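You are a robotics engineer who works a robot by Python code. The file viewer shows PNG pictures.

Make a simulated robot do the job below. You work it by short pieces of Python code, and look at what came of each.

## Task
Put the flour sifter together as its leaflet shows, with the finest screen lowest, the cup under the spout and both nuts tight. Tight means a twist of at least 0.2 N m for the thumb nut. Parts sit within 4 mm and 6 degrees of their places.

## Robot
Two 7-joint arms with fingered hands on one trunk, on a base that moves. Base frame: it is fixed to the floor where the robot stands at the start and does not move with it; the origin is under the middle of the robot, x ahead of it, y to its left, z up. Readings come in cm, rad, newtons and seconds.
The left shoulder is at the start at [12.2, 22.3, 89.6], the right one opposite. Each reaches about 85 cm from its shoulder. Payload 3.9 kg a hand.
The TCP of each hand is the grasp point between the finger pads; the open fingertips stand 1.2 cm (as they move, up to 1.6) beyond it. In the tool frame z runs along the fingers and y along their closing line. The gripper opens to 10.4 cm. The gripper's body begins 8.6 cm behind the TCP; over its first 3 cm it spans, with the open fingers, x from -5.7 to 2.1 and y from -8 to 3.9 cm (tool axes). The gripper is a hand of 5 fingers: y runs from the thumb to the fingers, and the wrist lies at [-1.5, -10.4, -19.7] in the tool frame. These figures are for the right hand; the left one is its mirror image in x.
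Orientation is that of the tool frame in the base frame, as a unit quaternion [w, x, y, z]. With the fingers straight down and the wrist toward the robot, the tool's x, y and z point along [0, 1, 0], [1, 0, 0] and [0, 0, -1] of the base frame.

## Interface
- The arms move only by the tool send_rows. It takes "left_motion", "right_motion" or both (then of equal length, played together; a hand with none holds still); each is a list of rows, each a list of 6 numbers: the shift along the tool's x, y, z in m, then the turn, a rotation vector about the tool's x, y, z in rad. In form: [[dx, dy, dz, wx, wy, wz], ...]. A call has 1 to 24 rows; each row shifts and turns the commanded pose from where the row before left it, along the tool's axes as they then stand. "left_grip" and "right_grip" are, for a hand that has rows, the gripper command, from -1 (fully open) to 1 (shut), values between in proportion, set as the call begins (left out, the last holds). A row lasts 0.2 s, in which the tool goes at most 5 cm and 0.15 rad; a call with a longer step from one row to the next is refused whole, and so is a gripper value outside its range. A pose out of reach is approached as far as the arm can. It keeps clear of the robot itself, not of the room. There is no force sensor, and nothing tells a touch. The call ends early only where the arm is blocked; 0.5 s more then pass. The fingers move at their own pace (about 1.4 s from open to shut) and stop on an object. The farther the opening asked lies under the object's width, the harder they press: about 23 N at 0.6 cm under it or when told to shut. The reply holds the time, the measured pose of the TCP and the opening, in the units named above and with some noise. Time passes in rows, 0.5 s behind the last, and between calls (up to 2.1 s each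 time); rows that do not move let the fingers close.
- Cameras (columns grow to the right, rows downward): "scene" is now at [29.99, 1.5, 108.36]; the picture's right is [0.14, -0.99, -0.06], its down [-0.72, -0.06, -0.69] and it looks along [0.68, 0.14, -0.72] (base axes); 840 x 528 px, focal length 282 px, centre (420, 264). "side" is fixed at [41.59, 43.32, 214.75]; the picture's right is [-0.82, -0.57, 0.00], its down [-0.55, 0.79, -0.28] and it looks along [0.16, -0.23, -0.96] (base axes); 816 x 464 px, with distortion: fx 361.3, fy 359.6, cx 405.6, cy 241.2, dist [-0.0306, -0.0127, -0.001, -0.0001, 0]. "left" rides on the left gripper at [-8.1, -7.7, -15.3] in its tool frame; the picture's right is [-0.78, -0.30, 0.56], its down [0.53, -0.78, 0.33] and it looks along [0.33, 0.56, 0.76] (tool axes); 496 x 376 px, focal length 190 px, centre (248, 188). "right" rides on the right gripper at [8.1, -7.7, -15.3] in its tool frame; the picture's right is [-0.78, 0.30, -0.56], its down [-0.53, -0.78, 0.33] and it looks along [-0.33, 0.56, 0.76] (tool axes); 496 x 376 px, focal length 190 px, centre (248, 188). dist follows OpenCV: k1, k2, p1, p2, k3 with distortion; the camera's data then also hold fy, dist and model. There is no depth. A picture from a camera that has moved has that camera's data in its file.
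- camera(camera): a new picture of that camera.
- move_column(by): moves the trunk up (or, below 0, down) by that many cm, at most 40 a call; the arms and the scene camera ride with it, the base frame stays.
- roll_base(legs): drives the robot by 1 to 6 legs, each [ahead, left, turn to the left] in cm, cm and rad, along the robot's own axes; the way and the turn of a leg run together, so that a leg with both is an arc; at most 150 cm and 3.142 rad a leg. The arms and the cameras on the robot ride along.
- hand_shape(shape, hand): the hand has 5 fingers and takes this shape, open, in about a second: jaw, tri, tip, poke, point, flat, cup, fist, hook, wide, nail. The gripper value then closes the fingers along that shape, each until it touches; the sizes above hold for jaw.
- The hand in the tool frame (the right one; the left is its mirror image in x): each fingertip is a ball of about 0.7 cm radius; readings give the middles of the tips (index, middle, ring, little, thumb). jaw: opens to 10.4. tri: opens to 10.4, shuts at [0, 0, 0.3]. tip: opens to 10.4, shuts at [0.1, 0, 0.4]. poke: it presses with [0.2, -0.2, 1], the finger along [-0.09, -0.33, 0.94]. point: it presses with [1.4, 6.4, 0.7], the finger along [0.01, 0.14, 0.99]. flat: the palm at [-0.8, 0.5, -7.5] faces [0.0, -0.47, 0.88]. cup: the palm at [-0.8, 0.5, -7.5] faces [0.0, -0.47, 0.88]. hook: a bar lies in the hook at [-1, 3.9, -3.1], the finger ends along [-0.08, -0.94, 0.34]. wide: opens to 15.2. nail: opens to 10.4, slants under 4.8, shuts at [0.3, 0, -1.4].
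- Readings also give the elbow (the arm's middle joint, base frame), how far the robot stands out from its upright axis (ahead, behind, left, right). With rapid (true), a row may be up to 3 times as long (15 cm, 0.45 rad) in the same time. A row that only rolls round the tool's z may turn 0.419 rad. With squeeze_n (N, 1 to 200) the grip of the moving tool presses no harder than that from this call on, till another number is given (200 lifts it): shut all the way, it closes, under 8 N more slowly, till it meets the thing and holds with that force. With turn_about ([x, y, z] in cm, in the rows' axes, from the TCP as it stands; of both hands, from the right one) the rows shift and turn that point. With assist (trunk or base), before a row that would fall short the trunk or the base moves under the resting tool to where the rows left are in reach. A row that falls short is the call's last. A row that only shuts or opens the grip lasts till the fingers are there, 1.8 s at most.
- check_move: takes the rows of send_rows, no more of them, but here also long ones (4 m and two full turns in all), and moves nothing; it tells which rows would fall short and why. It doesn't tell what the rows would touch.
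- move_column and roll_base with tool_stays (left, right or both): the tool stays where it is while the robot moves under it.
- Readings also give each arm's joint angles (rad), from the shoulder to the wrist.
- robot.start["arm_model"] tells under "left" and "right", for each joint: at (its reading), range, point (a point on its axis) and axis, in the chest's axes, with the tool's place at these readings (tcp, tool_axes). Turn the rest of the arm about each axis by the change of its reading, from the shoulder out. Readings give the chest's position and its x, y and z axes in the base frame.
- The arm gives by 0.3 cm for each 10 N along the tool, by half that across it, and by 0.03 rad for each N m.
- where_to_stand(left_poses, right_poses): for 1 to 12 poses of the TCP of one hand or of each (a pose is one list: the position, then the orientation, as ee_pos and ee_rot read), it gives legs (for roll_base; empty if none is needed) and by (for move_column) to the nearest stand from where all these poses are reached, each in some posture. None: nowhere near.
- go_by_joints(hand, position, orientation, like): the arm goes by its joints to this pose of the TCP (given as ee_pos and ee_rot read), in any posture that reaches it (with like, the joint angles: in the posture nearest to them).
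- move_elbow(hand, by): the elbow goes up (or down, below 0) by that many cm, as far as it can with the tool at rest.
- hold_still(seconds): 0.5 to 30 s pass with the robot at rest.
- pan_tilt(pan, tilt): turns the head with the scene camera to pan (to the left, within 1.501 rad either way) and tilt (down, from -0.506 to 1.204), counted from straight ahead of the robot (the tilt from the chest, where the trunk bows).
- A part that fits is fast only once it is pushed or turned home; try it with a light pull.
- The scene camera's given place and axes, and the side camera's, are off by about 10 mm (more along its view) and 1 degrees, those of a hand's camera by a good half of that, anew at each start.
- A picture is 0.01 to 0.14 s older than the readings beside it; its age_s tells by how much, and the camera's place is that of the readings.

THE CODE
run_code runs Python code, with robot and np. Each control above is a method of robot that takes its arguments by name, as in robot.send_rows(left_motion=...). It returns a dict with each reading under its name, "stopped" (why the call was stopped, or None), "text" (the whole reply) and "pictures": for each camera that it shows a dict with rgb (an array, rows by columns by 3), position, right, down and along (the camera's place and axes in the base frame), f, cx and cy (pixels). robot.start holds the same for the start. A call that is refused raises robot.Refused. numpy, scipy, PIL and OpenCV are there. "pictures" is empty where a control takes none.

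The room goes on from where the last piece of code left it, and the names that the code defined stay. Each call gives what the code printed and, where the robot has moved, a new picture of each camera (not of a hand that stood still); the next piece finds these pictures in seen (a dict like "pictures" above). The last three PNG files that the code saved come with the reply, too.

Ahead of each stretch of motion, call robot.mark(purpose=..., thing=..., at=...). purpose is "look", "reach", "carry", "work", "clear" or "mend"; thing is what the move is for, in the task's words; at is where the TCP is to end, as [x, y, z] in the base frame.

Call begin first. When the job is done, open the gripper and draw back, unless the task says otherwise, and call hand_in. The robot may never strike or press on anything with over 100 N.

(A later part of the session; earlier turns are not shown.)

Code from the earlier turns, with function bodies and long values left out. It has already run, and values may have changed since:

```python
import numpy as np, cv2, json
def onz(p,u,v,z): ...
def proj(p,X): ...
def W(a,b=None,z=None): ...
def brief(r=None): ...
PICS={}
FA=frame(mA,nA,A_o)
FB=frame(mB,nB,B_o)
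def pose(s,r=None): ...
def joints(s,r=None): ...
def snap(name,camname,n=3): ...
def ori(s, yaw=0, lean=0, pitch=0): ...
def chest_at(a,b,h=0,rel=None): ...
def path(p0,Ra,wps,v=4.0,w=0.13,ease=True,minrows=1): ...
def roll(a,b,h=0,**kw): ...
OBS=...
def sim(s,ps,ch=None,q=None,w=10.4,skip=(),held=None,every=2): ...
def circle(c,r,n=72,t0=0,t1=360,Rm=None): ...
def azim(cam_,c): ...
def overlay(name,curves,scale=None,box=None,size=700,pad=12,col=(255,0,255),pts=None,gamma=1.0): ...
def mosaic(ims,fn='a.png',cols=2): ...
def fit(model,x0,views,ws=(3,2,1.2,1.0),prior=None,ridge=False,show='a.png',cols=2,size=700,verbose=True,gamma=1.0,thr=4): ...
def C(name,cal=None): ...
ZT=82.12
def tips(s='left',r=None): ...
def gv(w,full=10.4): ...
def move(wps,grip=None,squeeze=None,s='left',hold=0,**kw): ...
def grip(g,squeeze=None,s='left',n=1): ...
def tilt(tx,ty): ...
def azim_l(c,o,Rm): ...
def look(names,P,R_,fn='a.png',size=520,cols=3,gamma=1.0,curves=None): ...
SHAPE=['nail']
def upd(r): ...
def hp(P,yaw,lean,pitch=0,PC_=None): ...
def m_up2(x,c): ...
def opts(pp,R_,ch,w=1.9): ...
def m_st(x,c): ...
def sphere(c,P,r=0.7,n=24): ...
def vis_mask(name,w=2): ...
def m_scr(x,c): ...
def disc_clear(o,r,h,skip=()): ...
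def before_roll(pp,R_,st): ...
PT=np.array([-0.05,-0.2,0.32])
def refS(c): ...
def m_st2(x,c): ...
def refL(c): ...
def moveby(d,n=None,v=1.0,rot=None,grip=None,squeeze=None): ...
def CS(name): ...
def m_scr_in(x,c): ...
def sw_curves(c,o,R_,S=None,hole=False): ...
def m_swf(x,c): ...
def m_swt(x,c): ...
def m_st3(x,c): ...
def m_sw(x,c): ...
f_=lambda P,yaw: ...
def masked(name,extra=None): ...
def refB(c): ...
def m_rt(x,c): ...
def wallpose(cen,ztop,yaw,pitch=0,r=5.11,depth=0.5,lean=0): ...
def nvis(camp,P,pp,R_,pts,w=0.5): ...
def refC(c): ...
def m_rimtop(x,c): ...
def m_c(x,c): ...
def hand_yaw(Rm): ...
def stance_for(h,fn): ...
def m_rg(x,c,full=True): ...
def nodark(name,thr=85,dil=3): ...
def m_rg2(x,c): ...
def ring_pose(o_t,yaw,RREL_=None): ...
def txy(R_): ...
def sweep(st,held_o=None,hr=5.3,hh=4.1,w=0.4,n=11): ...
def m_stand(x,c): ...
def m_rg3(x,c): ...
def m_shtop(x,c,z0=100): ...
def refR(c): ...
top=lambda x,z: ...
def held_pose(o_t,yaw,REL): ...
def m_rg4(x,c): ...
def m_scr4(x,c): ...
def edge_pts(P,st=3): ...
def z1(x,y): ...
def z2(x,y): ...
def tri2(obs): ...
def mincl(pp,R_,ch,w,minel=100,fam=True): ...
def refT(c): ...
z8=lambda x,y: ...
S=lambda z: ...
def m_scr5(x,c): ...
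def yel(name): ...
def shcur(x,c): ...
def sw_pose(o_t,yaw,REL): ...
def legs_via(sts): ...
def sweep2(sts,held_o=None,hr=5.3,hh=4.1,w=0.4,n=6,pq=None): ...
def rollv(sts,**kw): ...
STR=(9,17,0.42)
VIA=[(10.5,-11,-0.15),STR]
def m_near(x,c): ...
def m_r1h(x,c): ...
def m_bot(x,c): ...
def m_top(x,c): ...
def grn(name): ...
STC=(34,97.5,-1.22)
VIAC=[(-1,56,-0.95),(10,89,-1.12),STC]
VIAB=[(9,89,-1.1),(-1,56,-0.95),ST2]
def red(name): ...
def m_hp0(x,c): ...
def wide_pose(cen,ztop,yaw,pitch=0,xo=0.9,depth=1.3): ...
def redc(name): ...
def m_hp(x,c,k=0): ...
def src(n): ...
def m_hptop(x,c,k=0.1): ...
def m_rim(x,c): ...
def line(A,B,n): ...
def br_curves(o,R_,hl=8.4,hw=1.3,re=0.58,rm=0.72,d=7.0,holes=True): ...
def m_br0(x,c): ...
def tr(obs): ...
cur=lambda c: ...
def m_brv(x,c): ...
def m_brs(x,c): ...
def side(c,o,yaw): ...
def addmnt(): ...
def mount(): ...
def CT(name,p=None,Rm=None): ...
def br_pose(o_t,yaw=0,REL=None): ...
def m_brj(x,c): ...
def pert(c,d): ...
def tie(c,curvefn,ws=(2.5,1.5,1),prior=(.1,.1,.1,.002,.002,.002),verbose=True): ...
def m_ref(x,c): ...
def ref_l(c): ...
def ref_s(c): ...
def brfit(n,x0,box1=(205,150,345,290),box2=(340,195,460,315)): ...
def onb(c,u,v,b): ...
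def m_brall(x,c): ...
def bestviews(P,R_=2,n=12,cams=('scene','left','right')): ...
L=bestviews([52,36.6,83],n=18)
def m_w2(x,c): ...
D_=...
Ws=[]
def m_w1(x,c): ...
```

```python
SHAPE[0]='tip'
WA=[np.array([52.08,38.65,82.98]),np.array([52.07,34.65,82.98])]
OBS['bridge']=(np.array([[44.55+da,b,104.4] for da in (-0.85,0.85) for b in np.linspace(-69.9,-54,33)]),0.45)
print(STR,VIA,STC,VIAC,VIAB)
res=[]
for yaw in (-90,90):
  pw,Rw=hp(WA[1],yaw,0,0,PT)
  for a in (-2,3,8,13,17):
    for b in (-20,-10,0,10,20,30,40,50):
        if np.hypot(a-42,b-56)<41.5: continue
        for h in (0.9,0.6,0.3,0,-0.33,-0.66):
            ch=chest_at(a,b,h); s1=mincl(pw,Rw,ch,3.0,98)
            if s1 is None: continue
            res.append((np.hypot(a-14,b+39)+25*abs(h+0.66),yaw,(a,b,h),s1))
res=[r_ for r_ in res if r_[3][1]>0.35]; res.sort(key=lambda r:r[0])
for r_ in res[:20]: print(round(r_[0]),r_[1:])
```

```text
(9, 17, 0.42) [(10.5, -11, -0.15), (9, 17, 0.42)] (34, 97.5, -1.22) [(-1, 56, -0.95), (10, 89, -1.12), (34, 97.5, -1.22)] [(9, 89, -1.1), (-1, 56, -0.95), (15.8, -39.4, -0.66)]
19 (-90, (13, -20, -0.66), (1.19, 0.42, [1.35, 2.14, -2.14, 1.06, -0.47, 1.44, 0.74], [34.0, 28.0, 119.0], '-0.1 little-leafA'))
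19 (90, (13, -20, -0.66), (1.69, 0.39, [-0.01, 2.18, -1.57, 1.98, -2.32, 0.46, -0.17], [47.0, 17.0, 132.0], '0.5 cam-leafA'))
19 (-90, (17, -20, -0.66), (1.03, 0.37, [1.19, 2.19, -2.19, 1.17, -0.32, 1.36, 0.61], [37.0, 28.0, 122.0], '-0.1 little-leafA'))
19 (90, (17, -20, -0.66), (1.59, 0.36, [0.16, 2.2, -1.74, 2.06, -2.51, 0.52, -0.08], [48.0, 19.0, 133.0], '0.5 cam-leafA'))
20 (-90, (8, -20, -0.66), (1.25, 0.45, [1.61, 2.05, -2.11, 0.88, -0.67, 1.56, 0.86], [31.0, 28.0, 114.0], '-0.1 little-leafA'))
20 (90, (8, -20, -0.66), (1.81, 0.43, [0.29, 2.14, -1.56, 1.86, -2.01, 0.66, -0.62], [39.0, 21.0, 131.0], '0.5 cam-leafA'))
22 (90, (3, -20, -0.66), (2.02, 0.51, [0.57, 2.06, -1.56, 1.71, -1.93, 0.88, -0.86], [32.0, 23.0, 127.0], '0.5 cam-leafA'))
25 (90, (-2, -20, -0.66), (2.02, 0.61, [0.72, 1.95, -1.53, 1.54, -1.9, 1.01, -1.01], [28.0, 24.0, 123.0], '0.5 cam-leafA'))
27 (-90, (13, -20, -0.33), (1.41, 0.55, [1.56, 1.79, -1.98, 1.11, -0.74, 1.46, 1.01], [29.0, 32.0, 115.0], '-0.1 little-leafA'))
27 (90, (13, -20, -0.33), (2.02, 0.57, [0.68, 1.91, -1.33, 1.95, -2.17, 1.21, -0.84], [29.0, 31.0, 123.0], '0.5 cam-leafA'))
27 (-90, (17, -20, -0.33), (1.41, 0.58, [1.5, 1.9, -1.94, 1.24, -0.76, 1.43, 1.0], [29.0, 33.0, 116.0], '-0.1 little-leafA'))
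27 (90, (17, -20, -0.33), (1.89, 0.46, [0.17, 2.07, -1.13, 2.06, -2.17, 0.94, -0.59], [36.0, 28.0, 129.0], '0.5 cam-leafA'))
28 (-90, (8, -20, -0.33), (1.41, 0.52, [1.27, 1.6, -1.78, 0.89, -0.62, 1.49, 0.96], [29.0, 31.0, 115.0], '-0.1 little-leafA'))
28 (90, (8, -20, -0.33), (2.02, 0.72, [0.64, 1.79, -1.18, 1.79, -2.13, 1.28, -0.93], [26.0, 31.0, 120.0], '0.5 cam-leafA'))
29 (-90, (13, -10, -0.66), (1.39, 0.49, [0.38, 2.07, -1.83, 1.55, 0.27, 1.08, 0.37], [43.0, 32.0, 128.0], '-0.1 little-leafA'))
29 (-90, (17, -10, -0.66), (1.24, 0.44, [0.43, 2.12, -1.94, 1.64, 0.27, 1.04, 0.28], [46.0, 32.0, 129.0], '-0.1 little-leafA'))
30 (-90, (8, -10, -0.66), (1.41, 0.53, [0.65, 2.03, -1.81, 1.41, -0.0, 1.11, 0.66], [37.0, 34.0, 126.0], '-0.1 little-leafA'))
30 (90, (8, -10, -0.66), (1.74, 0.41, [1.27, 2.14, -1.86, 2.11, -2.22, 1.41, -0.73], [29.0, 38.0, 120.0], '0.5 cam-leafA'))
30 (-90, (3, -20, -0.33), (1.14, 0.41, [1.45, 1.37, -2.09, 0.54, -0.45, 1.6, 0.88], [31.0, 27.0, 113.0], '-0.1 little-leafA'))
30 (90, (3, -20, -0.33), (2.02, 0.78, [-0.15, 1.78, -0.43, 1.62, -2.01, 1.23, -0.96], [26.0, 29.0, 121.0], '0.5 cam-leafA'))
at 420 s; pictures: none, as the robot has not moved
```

```python
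print(OBS['leafA'][1],OBS['leafA'][0].min(0),OBS['leafA'][0].max(0),len(OBS['leafA'][0]))
g=np.array([[55.7+(z-ZT)*0.71,b,z] for z in np.linspace(ZT,109.3,40) for b in np.linspace(12,55,44)]); OBS['leafA']=(g,0.3)
for st in [(15,-39.4,-0.66),(12,-37,-0.66),(9.6,-36.7,-0.66),(15,-42,-0.5)]:
    ch=chest_at(*st)
    for yaw in (0,-30,-60,-80,-95):
        print(st,yaw,[mincl(*hp([44.55,b,106.8],yaw,0,0,PT),ch,1.6,100) for b in (-54.94,-68.94)])
```

```text
0.6 [55.486 13.64  83.657] [ 70.695  55.174 108.557] 816
(15, -39.4, -0.66) 0 [(0.56, 0.31, [2.5, 0.25, -1.89, 2.21, -1.32, 1.56, -0.73], [51.0, -32.0, 140.0], '-0.4 thumb-rodL'), (0.7, 0.35, [2.28, -0.04, -1.85, 1.67, -1.43, 1.66, -0.91], [50.0, -42.0, 135.0], '-0.4 thumb-rodR')]
(15, -39.4, -0.66) -30 [(0.12, 0.16, [2.05, 0.47, -1.47, 2.36, -1.68, 1.78, -1.16], [61.0, -30.0, 128.0], '-0.3 thumb-rodL'), (1.15, 0.53, [2.26, 0.13, -1.8, 1.86, -1.63, 1.43, -1.29], [53.0, -38.0, 134.0], '-0.3 thumb-rodR')]
(15, -39.4, -0.66) -60 [(-0.04, 0.1, [2.7, 0.54, -2.15, 2.41, -1.58, 0.84, -1.69], [52.0, -21.0, 140.0], '-0.3 thumb-rodL'), (1.16, 0.56, [1.91, 0.31, -1.48, 1.95, -1.87, 1.45, -1.85], [60.0, -36.0, 124.0], '-0.3 thumb-rodR')]
(15, -39.4, -0.66) -80 [(0.06, 0.14, [2.76, 0.59, -2.3, 2.38, -1.41, 0.57, -2.23], [52.0, -18.0, 140.0], '-0.3 thumb-rodL'), (1.16, 0.58, [1.71, 0.37, -1.29, 1.94, -1.86, 1.4, -2.29], [62.0, -35.0, 119.0], '-0.3 thumb-rodR')]
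(15, -39.4, -0.66) -95 [(0.24, 0.19, [1.34, 0.61, -0.77, 2.32, -1.7, 1.66, -2.58], [63.0, -26.0, 109.0], '-0.3 thumb-rodL'), (0.86, 0.4, [1.94, 0.43, -1.56, 1.89, -1.57, 1.05, -2.6], [61.0, -32.0, 125.0], '-0.3 thumb-rodR')]
(12, -37, -0.66) 0 [(0.86, 0.4, [2.53, 0.22, -2.01, 2.11, -1.34, 1.46, -0.84], [48.0, -30.0, 140.0], '-0.4 thumb-rodL'), (0.7, 0.35, [2.24, -0.05, -1.88, 1.55, -1.48, 1.64, -1.02], [47.0, -41.0, 134.0], '-0.4 thumb-rodR')]
(12, -37, -0.66) -30 [(0.42, 0.26, [2.6, 0.38, -2.07, 2.26, -1.53, 1.17, -1.24], [49.0, -24.0, 140.0], '-0.3 thumb-rodL'), (1.15, 0.54, [2.16, 0.14, -1.77, 1.75, -1.71, 1.46, -1.4], [52.0, -37.0, 132.0], '-0.3 thumb-rodR')]
(12, -37, -0.66) -60 [(0.3, 0.21, [2.72, 0.48, -2.27, 2.3, -1.55, 0.73, -1.79], [48.0, -20.0, 141.0], '-0.3 thumb-rodL'), (1.16, 0.69, [2.03, 0.31, -1.65, 1.83, -1.79, 1.26, -1.92], [56.0, -33.0, 128.0], '-0.3 thumb-rodR')]
(12, -37, -0.66) -80 [(0.43, 0.26, [1.48, 0.65, -0.96, 2.26, -1.8, 1.6, -2.37], [61.0, -23.0, 113.0], '-0.3 thumb-rodL'), (1.16, 0.66, [2.13, 0.36, -1.79, 1.8, -1.57, 0.94, -2.34], [56.0, -31.0, 130.0], '-0.3 thumb-rodR')]
(12, -37, -0.66) -95 [(0.61, 0.32, [1.75, 0.79, -1.29, 2.19, -1.56, 1.23, -2.67], [60.0, -19.0, 119.0], '-0.3 thumb-rodL'), (0.47, 0.27, [1.85, 0.4, -1.49, 1.74, -1.58, 1.1, -2.73], [58.0, -31.0, 122.0], '-0.3 thumb-rodR')]
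(9.6, -36.7, -0.66) 0 [(0.95, 0.44, [2.47, 0.28, -2.01, 2.08, -1.41, 1.5, -0.89], [47.0, -29.0, 139.0], '-0.4 thumb-rodL'), (0.77, 0.37, [2.24, -0.03, -1.92, 1.51, -1.48, 1.6, -1.07], [45.0, -40.0, 134.0], '-0.4 thumb-rodR')]
(9.6, -36.7, -0.66) -30 [(0.54, 0.29, [2.12, 0.55, -1.65, 2.22, -1.75, 1.61, -1.35], [55.0, -25.0, 129.0], '-0.3 thumb-rodL'), (1.15, 0.52, [2.1, 0.18, -1.74, 1.71, -1.76, 1.48, -1.47], [51.0, -36.0, 130.0], '-0.3 thumb-rodR')]
(9.6, -36.7, -0.66) -60 [(0.45, 0.26, [1.64, 0.67, -1.15, 2.25, -1.88, 1.65, -2.02], [58.0, -23.0, 117.0], '-0.3 thumb-rodL'), (1.16, 0.73, [2.04, 0.33, -1.68, 1.78, -1.77, 1.21, -1.99], [54.0, -32.0, 128.0], '-0.3 thumb-rodR')]
(9.6, -36.7, -0.66) -80 [(0.6, 0.31, [1.4, 0.64, -0.88, 2.2, -1.83, 1.64, -2.47], [58.0, -23.0, 111.0], '-0.3 thumb-rodL'), (1.16, 0.57, [2.06, 0.39, -1.74, 1.75, -1.58, 0.98, -2.43], [54.0, -30.0, 128.0], '-0.3 thumb-rodR')]
(9.6, -36.7, -0.66) -95 [(0.37, 0.24, [1.66, 0.8, -1.2, 2.13, -1.57, 1.29, -2.76], [58.0, -19.0, 117.0], '-0.3 thumb-rodL'), (0.21, 0.19, [1.79, 0.41, -1.42, 1.68, -1.59, 1.15, -2.82], [56.0, -31.0, 121.0], '-0.3 thumb-rodR')]
(15, -42, -0.5) 0 [(0.58, 0.31, [2.47, 0.2, -1.82, 2.2, -1.36, 1.53, -0.8], [50.0, -30.0, 139.0], '-0.4 thumb-rodL'), (0.51, 0.29, [2.26, -0.11, -1.76, 1.67, -1.48, 1.66, -0.96], [49.0, -42.0, 134.0], '-0.4 thumb-rodR')]
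(15, -42, -0.5) -30 [(0.16, 0.17, [2.61, 0.34, -1.95, 2.34, -1.52, 1.15, -1.23], [49.0, -25.0, 141.0], '-0.3 thumb-rodL'), (1.04, 0.46, [2.16, 0.06, -1.67, 1.86, -1.71, 1.49, -1.35], [53.0, -38.0, 132.0], '-0.3 thumb-rodR')]
(15, -42, -0.5) -60 [(0.06, 0.13, [1.51, 0.45, -0.96, 2.38, -1.89, 1.85, -1.96], [61.0, -27.0, 113.0], '-0.3 thumb-rodL'), (1.16, 0.58, [1.88, 0.22, -1.43, 1.93, -1.87, 1.42, -1.92], [58.0, -35.0, 124.0], '-0.3 thumb-rodR')]
(15, -42, -0.5) -80 [(0.2, 0.18, [1.36, 0.47, -0.81, 2.33, -1.81, 1.76, -2.39], [60.0, -26.0, 109.0], '-0.3 thumb-rodL'), (1.16, 0.61, [1.69, 0.25, -1.26, 1.9, -1.85, 1.39, -2.38], [59.0, -34.0, 118.0], '-0.3 thumb-rodR')]
(15, -42, -0.5) -95 [(0.39, 0.24, [1.34, 0.51, -0.8, 2.27, -1.68, 1.64, -2.68], [60.0, -25.0, 109.0], '-0.3 thumb-rodL'), (0.58, 0.31, [1.83, 0.32, -1.43, 1.85, -1.59, 1.13, -2.69], [59.0, -32.0, 122.0], '-0.3 thumb-rodR')]
at 420 s; pictures: none, as the robot has not moved
```

```python
print(FA,FB)
print(OBS['leafAs'][1],OBS['leafAs'][0].min(0),OBS['leafAs'][0].max(0))
ims=[]
for nm in ['s22','s143','s48','s3']:
    c=CS(nm); cv_=[line(np.array([55.486,13.64,83.657]),np.array([55.486,55.17,83.657]),30),line(np.array([55.486,13.64,83.657]),np.array([70.695,13.64,108.557]),20),line(np.array([70.695,55.17,108.557]),np.array([70.695,13.64,108.557]),20)]
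    ims.append(overlay(c,cv_,box=(0,100,420,520),size=900))
mosaic(ims,'a.png',2)
```

```text
(array([ 71.7  ,  56.987, 110.224]), array([-0.02, -1.  ,  0.  ]), array([-0.5  ,  0.01 , -0.866])) (array([ 93.492,  37.995, 110.372]), array([-0.006, -1.   ,  0.   ]), array([-0.498,  0.003, -0.867]))
0.5 [55.525 13.    82.5  ] [ 74.173  55.6   108.9  ]
at 420 s; pictures: a.png
```

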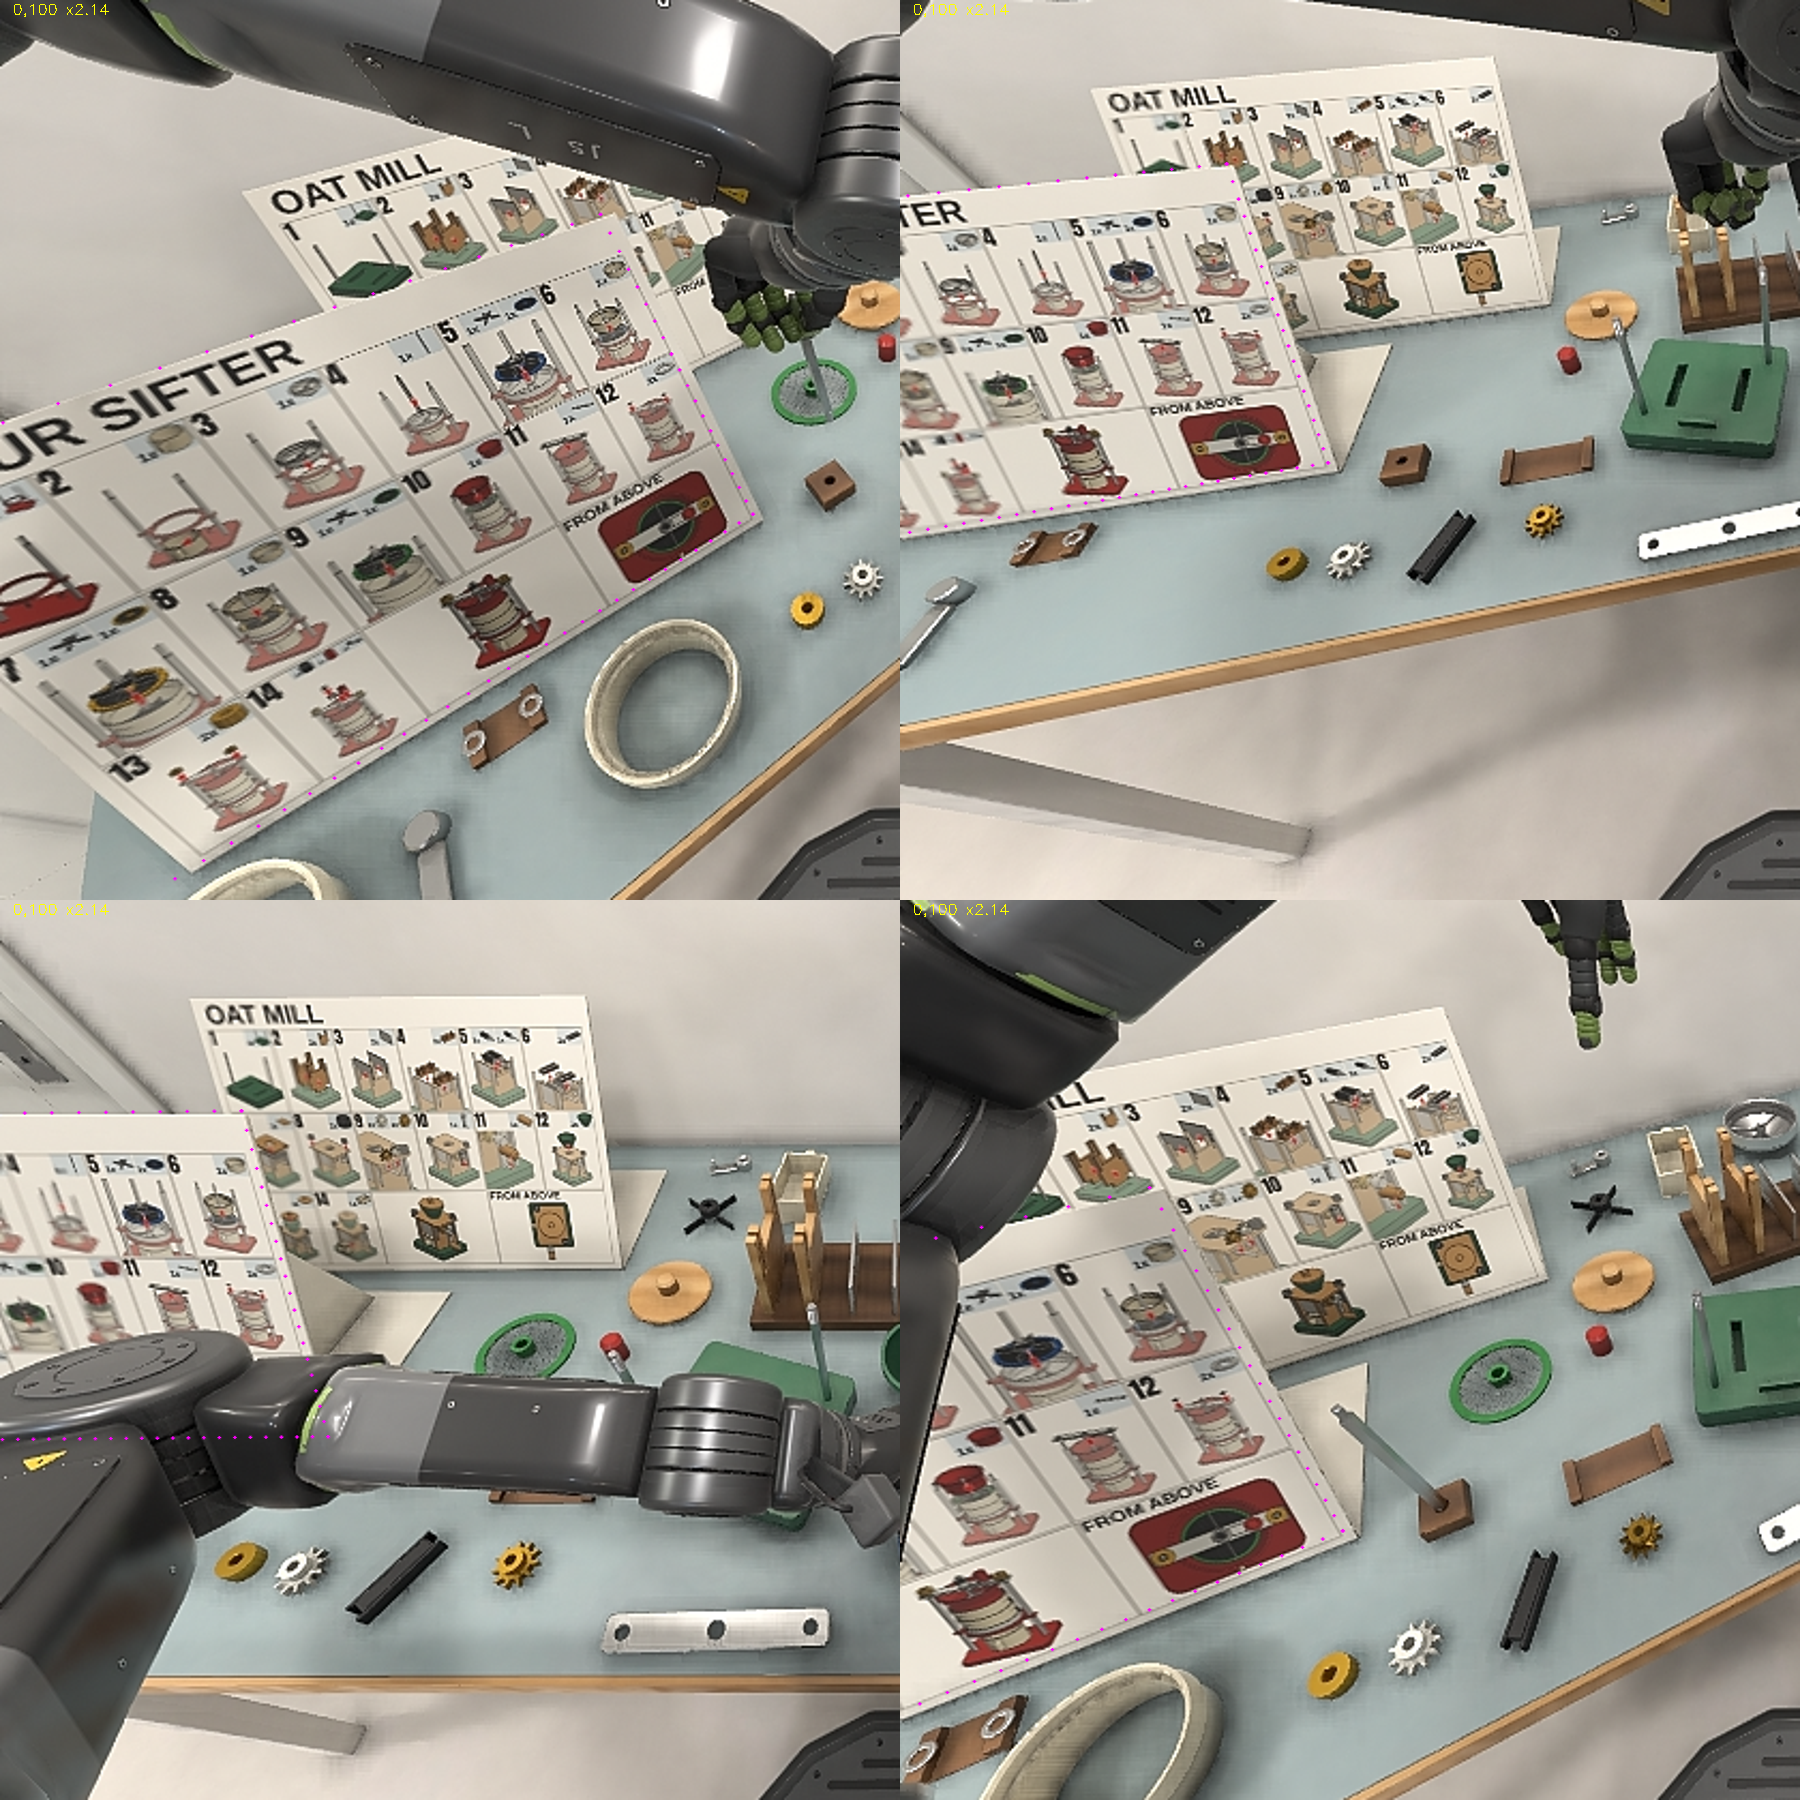

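```python
OBS['leafA']=(np.array([FA[0]+FA[1]*u+FA[2]*v for u in np.linspace(2.5,44.5,43) for v in np.linspace(1.0,32.4,33)]),0.3)
YWA,LWA=86,12
pw,Rw=hp(WA[1],YWA,LWA,0,PT)
p,Rm=pose('left'); q0=joints('left'); res=[]
for a in (2,6,10,14,17):
    for b in (-30,-24,-18,-12,-6,0,6):
        for h in (1.0,0.8,0.6,0.4,0.2,0):
            ch=chest_at(a,b,h); s1=mincl(pw,Rw,ch,3.0,98)
            if s1 is None or s1[1]<0.4: continue
            res.append((np.hypot(a-10,b+30)/40+abs(h+0.66)*0.7+0.8*np.abs(np.array(s1[2])-q0).max(),(a,b,h),s1))
res.sort(key=lambda r:r[0])
for r_ in res[:12]: print(round(r_[0],2),r_[1:])
```

```text
1.3 ((6, -30, 0.2), (3.43, 0.53, [1.63, 1.0, -2.04, 1.21, -2.15, 1.01, -1.23], [18.0, 22.0, 115.0], '1.9 index-leafA'))
1.31 ((10, -30, 0.2), (3.43, 0.61, [1.59, 1.14, -1.95, 1.39, -2.25, 1.07, -1.2], [18.0, 24.0, 114.0], '1.9 index-leafA'))
1.36 ((2, -24, 0.2), (3.43, 0.53, [1.63, 0.87, -2.03, 1.22, -2.15, 1.1, -1.12], [18.0, 26.0, 115.0], '1.9 index-leafA'))
1.39 ((6, -24, 0.2), (3.43, 0.61, [1.6, 1.01, -1.95, 1.41, -2.25, 1.17, -1.08], [18.0, 28.0, 114.0], '1.9 index-leafA'))
1.41 ((10, -30, 0.4), (3.43, 0.54, [1.4, 0.83, -1.61, 1.17, -2.32, 1.13, -1.38], [17.0, 21.0, 110.0], '1.9 index-leafA'))
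1.44 ((10, -30, 0), (3.43, 0.55, [1.46, 1.48, -1.81, 1.54, -2.31, 1.09, -1.18], [18.0, 25.0, 114.0], '1.9 index-leafA'))
1.45 ((10, -24, 0.2), (3.43, 0.54, [1.65, 1.12, -2.02, 1.57, -2.29, 1.18, -1.02], [19.0, 30.0, 115.0], '1.9 index-leafA'))
1.46 ((6, -30, 0), (3.43, 0.59, [1.45, 1.37, -1.78, 1.4, -2.27, 1.09, -1.22], [18.0, 24.0, 113.0], '1.9 index-leafA'))
1.46 ((2, -30, 0.2), (3.43, 0.58, [1.58, 0.87, -1.98, 1.01, -2.08, 0.99, -1.32], [18.0, 20.0, 113.0], '1.9 index-leafA'))
1.49 ((2, -24, 0), (3.43, 0.58, [1.5, 1.23, -1.83, 1.42, -2.28, 1.19, -1.1], [18.0, 28.0, 113.0], '1.9 index-leafA'))
1.51 ((6, -18, 0.2), (3.43, 0.56, [1.64, 0.96, -2.01, 1.55, -2.26, 1.27, -0.92], [19.0, 34.0, 115.0], '1.9 index-leafA'))
1.52 ((14, -30, 0.4), (3.43, 0.51, [1.39, 0.96, -1.62, 1.34, -2.35, 1.15, -1.32], [17.0, 23.0, 110.0], '1.9 index-leafA'))
at 420 s; pictures: none, as the robot has not moved
```

```python
STW=(10,-24,0.25)
SHAPE[0]='nail'; sweep2([STW],w=3.4)
robot.mark(purpose='reach',thing='washer',at=W(*pw).tolist())
r=roll(*STW)
r=upd(robot.hand_shape(shape='tip',hand='left')); SHAPE[0]='tip'; brief(r); print(r['left_fingertips'])
p,Rm=pose('left')
wps=[(np.array([49,14,101.]),ori('left',72,8,0)),(pw+[-1.5,-2,7],Rw),(pw+[0,0,2.2],Rw)]
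qe=sim('left',path(p,Rm,wps,v=4),w=4)
```

```text
(11,-34,-0.48) leg 63 tcp [ 50. -52. 110.] 4.8 thumb-rodL
(11,-32,-0.30) leg 65 tcp [ 53. -42. 110.] 12.9 thumb-bridge
(11,-29,-0.12) leg 67 tcp [ 54. -32. 110.] 12.0 index-grodR
(11,-26,0.07) leg 70 tcp [ 53. -21. 110.] 11.9 index-grodL
(10,-24,0.25) leg 72 tcp [ 51. -11. 110.] 13.5 thumb-grodL
t 423.9 robot a,b [ 10.416 -24.962] h 0.563 trunk [-27.1, 12.1] out [47.5, 38.4, 34.3, 40.4] head [-0.002, 0.749]
  left T [ 50.625 -12.175 110.44 ] w 9.52 tip q [2.234, 0.253, -1.733, 1.841, -1.52, 1.737, -0.951] elbowT [ 31.957   9.808 133.53 ]
  right T [ 13.714 -54.09   34.44 ] w 10.37 jaw q [-0.234, 0.367, -0.623, 0.74, 0.435, -0.476, 0.555] elbowT [ 13.885 -57.793  85.18 ]
[[-0.01, 5.39, 0.4], [0.9, -0.31, -4.84], [2.49, -0.8, -5.53], [3.61, -0.87, -6.21], [-0.11, -5.75, 0.2]]
0 [ 50. -10. 110.] [ 2.23  0.31 -1.75  1.88 -1.54  1.73 -0.94]  el [ 31.  12. 133.] 12.4 thumb-grodL
2 [ 50.  -3. 108.] [ 2.21  0.51 -1.84  2.01 -1.63  1.71 -0.91]  el [ 28.  17. 132.] 15.7 thumb-grodL
4 [ 49.   5. 105.] [ 2.19  0.69 -1.93  2.08 -1.75  1.68 -0.92]  el [ 25.  22. 129.] 14.8 index-leafA
6 [ 49.  12. 102.] [ 2.16  0.86 -2.02  2.08 -1.89  1.63 -0.95]  el [ 21.  25. 126.] 12.7 index-leafA
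8 [49. 20. 99.] [ 2.11  1.01 -2.1   2.01 -2.03  1.55 -1.01]  el [ 18.  28. 124.] 11.3 index-leafA
10 [50. 27. 95.] [ 2.05  1.09 -2.16  1.86 -2.12  1.41 -1.07]  el [ 16.  29. 121.] 9.4 index-leafA
12 [50. 33. 90.] [ 1.94  1.09 -2.19  1.68 -2.17  1.27 -1.05]  el [ 16.  29. 120.] 6.7 index-leafA
14 [52. 35. 85.] [ 1.81  1.02 -2.21  1.53 -2.19  1.13 -1.03]  el [ 19.  28. 118.] 3.0 index-leafA
at 424 s; pictures: scene, right, left, side
```

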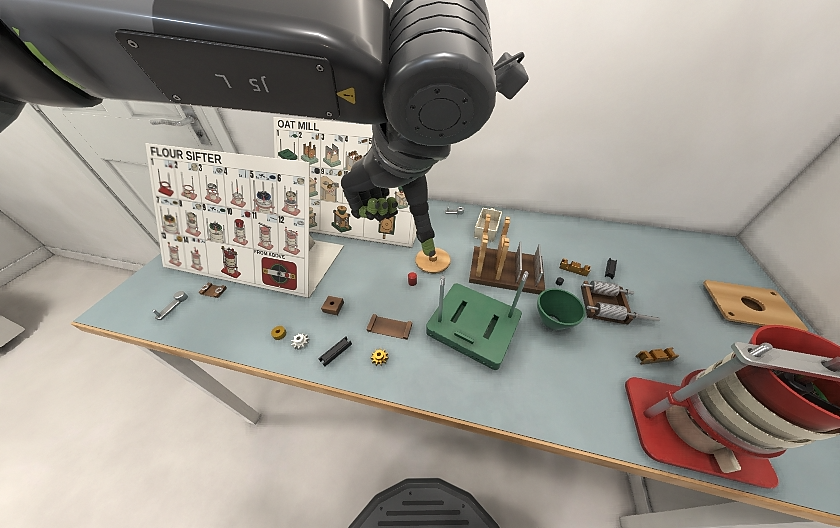

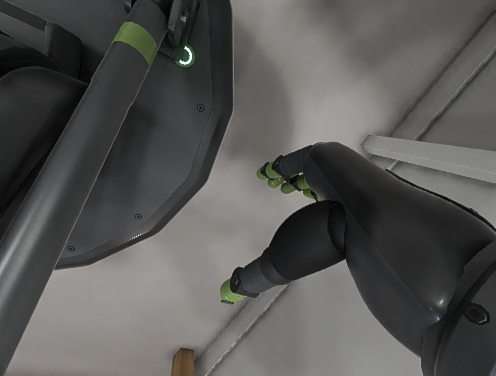

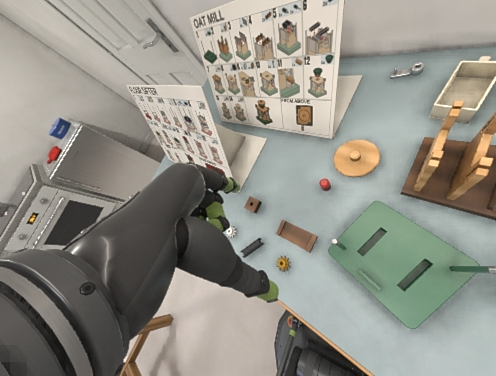

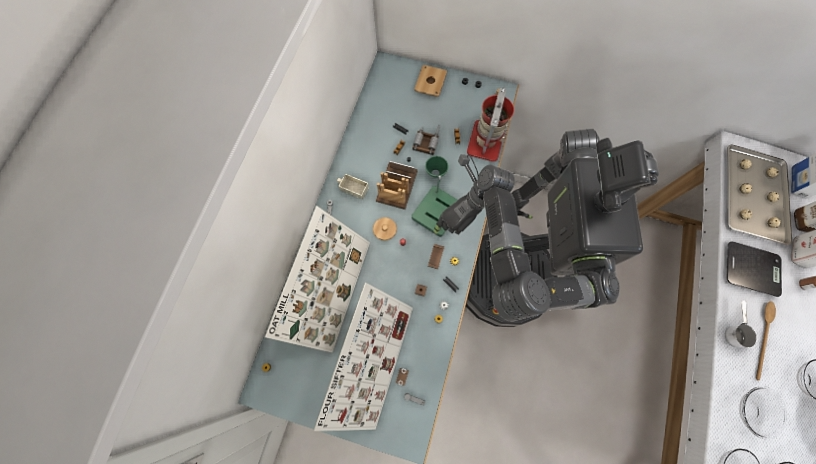

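```python
snap('s158','scene')
r=move(wps,v=4,grip=gv(2.4)); brief(r); print(r['left_fingertips']); addmnt()
snap('l159','left'); snap('s159','scene')
c=CT('l159'); p,Rm=pose('left')
look([c,CS('s159')],WA[1]+[0,1.5,1],4.5,size=900,cols=2,curves=lambda c:[circle(w_+[0,0,0.08],0.8,16) for w_ in WA]+[tips()[[0,4]]])
print(tips()[[0,4]])
```

```text
t 428.1 robot a,b [ 10.407 -24.958] h 0.563 trunk [-27.1, 12.1] out [56.5, 38.4, 57.0, 40.2] head [-0.002, 0.749]
  left T [52.224 34.663 85.29 ] w 2.5 tip q [1.784, 1.033, -2.157, 1.529, -2.203, 1.147, -1.04] elbowT [ 18.817  28.225 117.39 ]
  right T [ 13.556 -54.185  34.58 ] w 10.37 jaw q [-0.234, 0.367, -0.623, 0.742, 0.435, -0.478, 0.555] elbowT [ 13.885 -57.793  85.18 ]
[[0.04, 1.91, 0.4], [0.94, -0.34, -4.68], [2.45, -0.72, -5.53], [3.59, -0.84, -6.04], [-0.06, -2.04, 0.28]]
[[52.405 36.563 84.882]
 [52.196 32.619 85.038]]
at 428 s; pictures: scene, left, side, a.png
```

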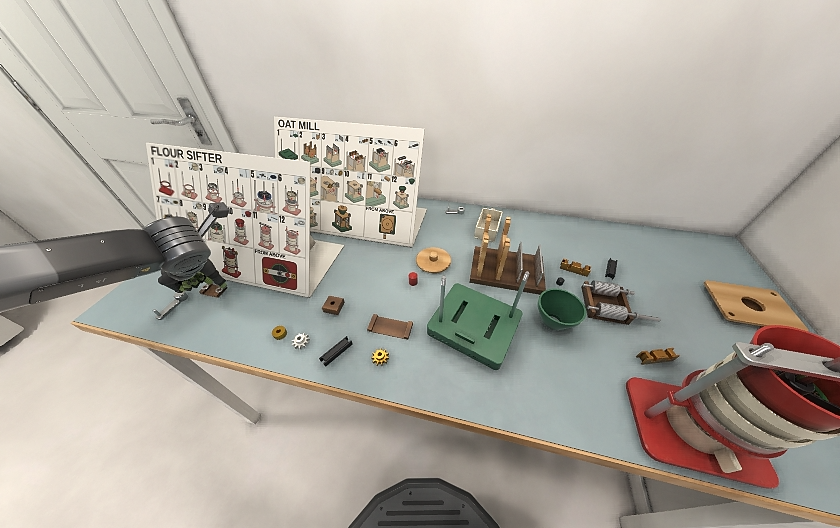

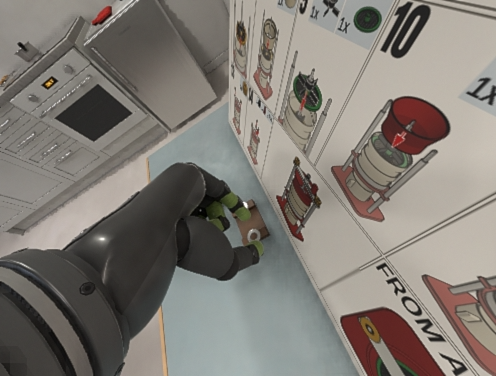

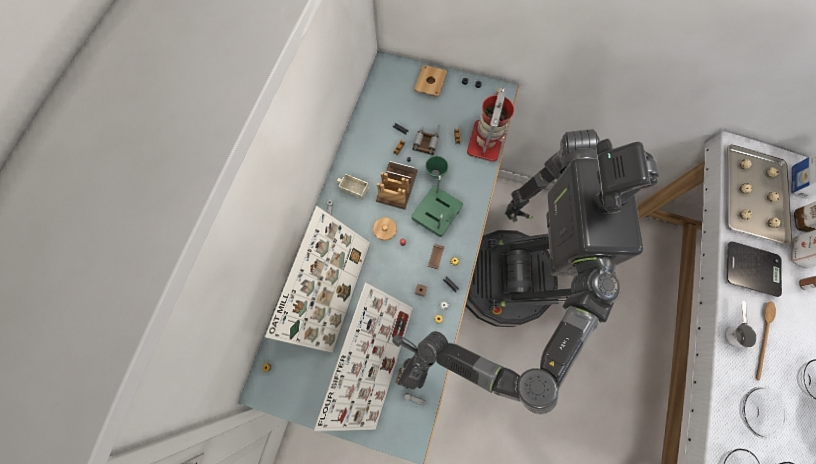

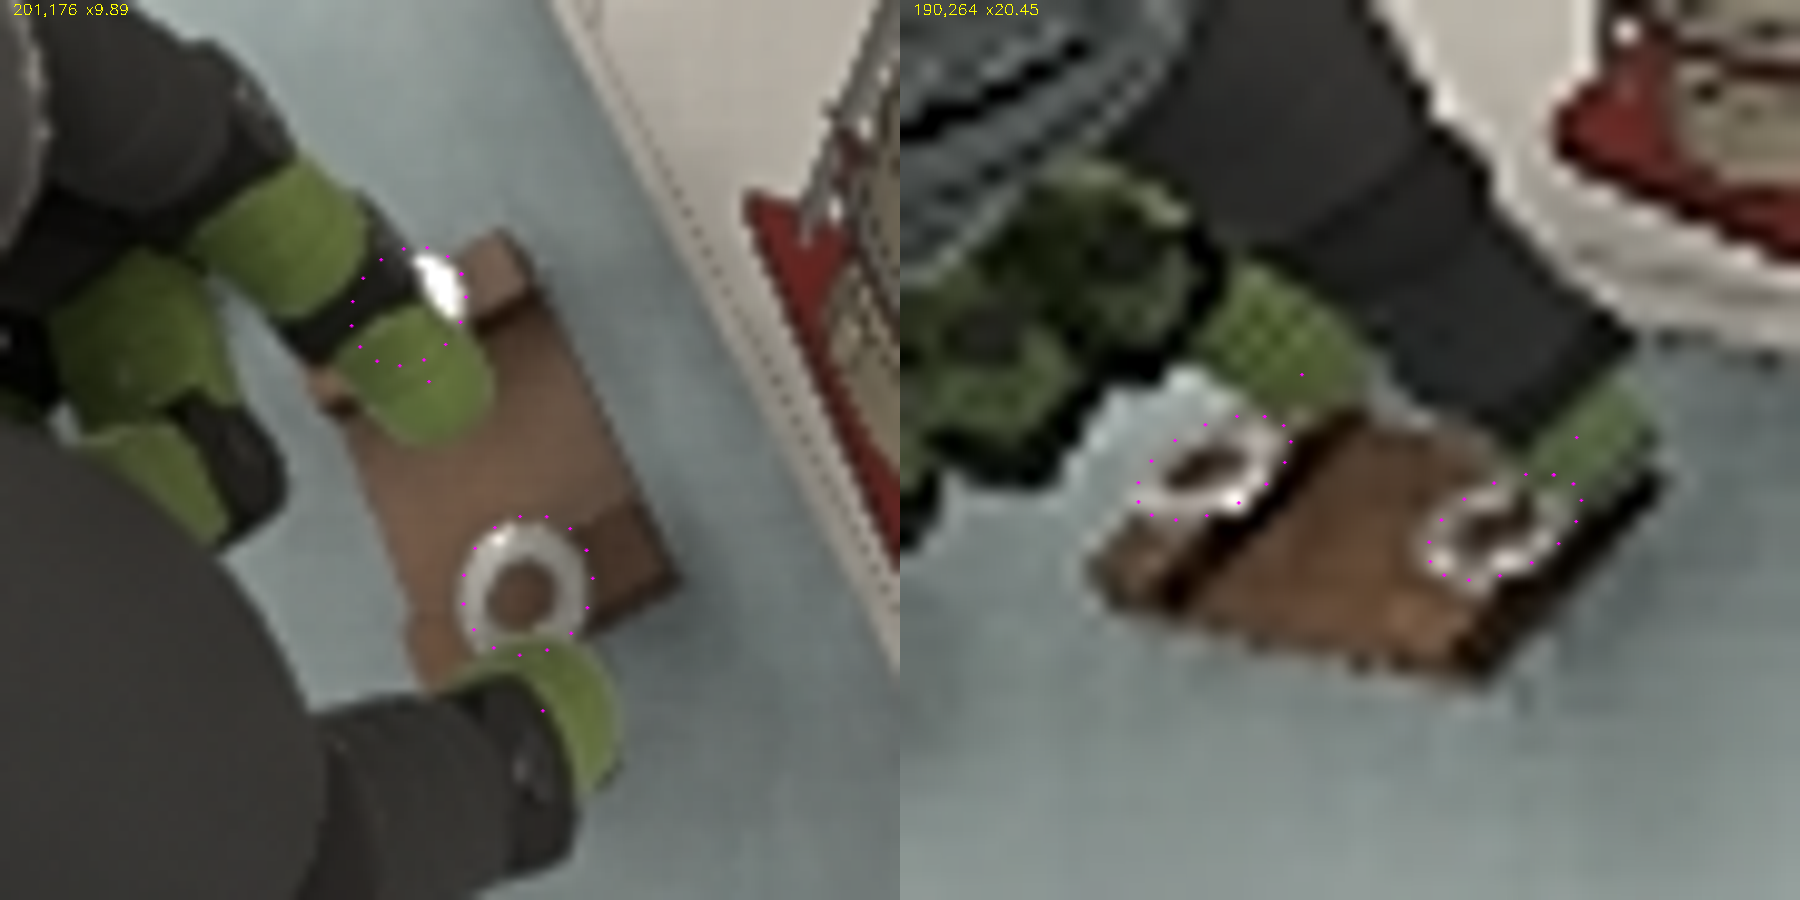

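```python
def m_wl(x,c):
    o=x[:3]; R_=tilt(x[3],x[4]); az=azim_l(c,o,R_); return [circle(o,0.8,30,az+10,az+270,R_),circle(o,0.43,20,Rm=R_)]
xw=fit(m_wl,[52.07,34.65,83.06,0,0],[c],ws=(2,1.2),prior=[.3,.3,.001,.1,.1],show=None)
PTW=np.array([-0.02,-0.14,0.34])
pw,Rw=hp([xw[0],xw[1],82.97],YWA,LWA,2,PTW)
r=move([(pw+[0,0,1.0],Rw),(pw,Rw)],v=0.7); brief(r); print(r['left_fingertips']); addmnt()
snap('l160','left'); c=CT('l160'); tp=tips()[[0,4]]; print(tp,tp.mean(0))
xw2=fit(m_wl,[xw[0],xw[1],83.06,0,0],[c],ws=(2,1.2),prior=[.3,.3,.001,.1,.1],show=None)
look([c],WA[1]+[0,0.5,0.5],3.2,size=900,cols=1,curves=lambda c:m_wl(xw2,c)+[tips()[[0,4]]])
```

```text
fit [51.965 34.572 83.06  -0.    -0.003] +- [0.009 0.011 0.001 0.1   0.1  ] res ['0.16/50']
t 429.8 robot a,b [ 10.416 -24.962] h 0.563 trunk [-27.1, 12.1] out [56.2, 38.4, 56.8, 40.2] head [-0.002, 0.749]
  left T [51.984 34.827 83.39 ] w 2.5 tip q [1.738, 1.019, -2.173, 1.536, -2.283, 1.138, -0.963] elbowT [ 19.262  28.361 116.4  ]
  right T [ 13.556 -54.185  34.58 ] w 10.37 jaw q [-0.234, 0.367, -0.623, 0.742, 0.435, -0.478, 0.555] elbowT [ 13.885 -57.793  85.18 ]
[[0.04, 1.91, 0.4], [0.94, -0.34, -4.68], [2.45, -0.72, -5.53], [3.59, -0.84, -6.04], [-0.06, -2.04, 0.28]]
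[[52.17  36.743 83.067]
 [51.955 32.796 83.048]] [52.062 34.77  83.058]
fit [52.007 34.69  83.06   0.     0.002] +- [0.008 0.01  0.001 0.1   0.1  ] res ['0.09/50']
at 430 s; pictures: scene, left, side, a.png
```

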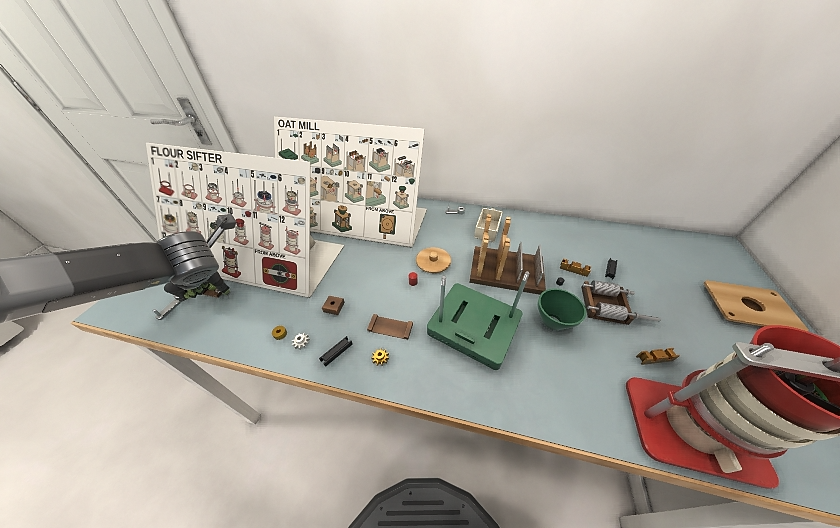

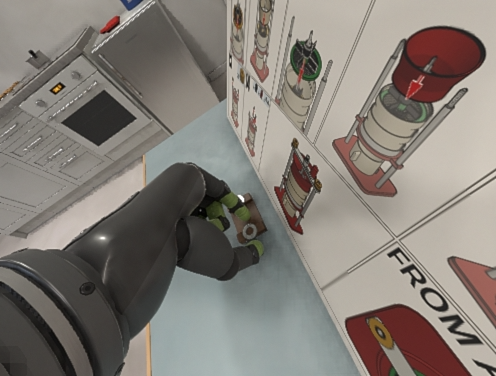

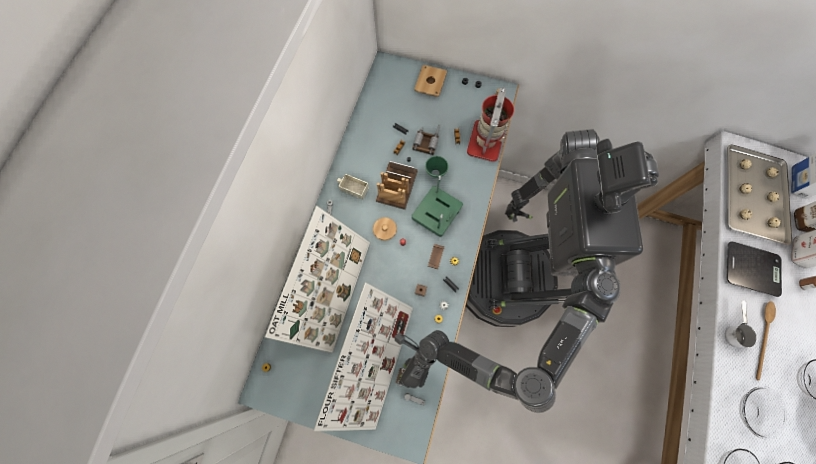

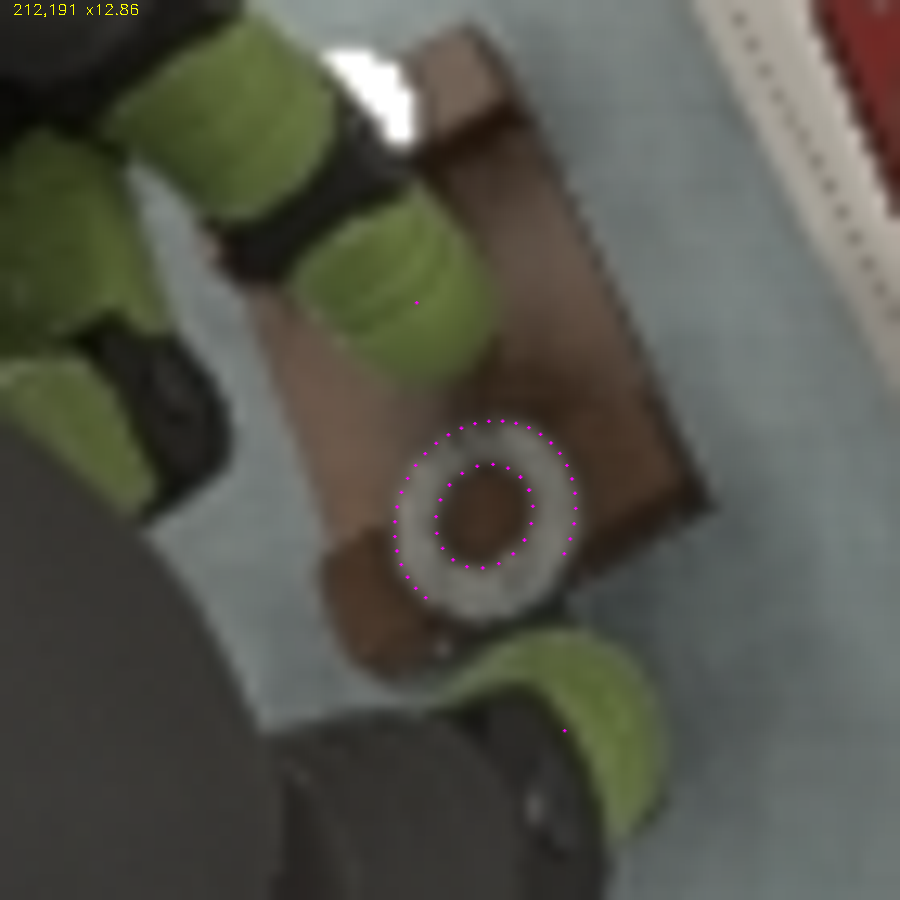

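```python
p,Rm=pose('left')
r=move([(p+[-0.02,0,-0.13],Rm)],v=0.5)
r=grip(1,squeeze=3.5,n=1); brief(r); addmnt()
snap('l161','left'); c=CT('l161'); tp=tips()[[0,4]]; print(tp,tp.mean(0))
xw2=fit(m_wl,[*tp.mean(0)[:2],83.06,0,0],[c],ws=(2,1.2),prior=[.3,.3,.05,10,10],show=None)
look([c],WA[1]+[0,0.5,0.5],3.2,size=900,cols=1,curves=lambda c:m_wl(xw2,c)+[tips()[[0,4]]])
```

```text
width 1.49 [[-0.11, 1.31, 0.35], [0.92, -0.35, -4.98], [2.57, -0.7, -5.72], [3.6, -0.81, -6.25], [0.01, -1.35, 0.2]]
t 431.4 robot a,b [ 10.407 -24.958] h 0.563 trunk [-27.1, 12.1] out [56.0, 38.4, 56.8, 40.2] head [-0.002, 0.749]
  left T [51.797 34.837 83.32 ] w 1.49 tip q [1.737, 1.021, -2.173, 1.536, -2.285, 1.136, -0.963] elbowT [ 19.262  28.361 116.4  ]
  right T [ 13.556 -54.185  34.58 ] w 10.37 jaw q [-0.234, 0.367, -0.623, 0.742, 0.435, -0.478, 0.555] elbowT [ 13.885 -57.793  85.18 ]
[[52.075 36.142 83.054]
 [51.733 33.497 83.069]] [51.904 34.819 83.061]
fit [51.94  34.758 83.061 -4.386 -0.138] +- [0.015 0.027 0.049 2.516 1.358] res ['0.09/50']
at 431 s; pictures: scene, left, side, a.png
```

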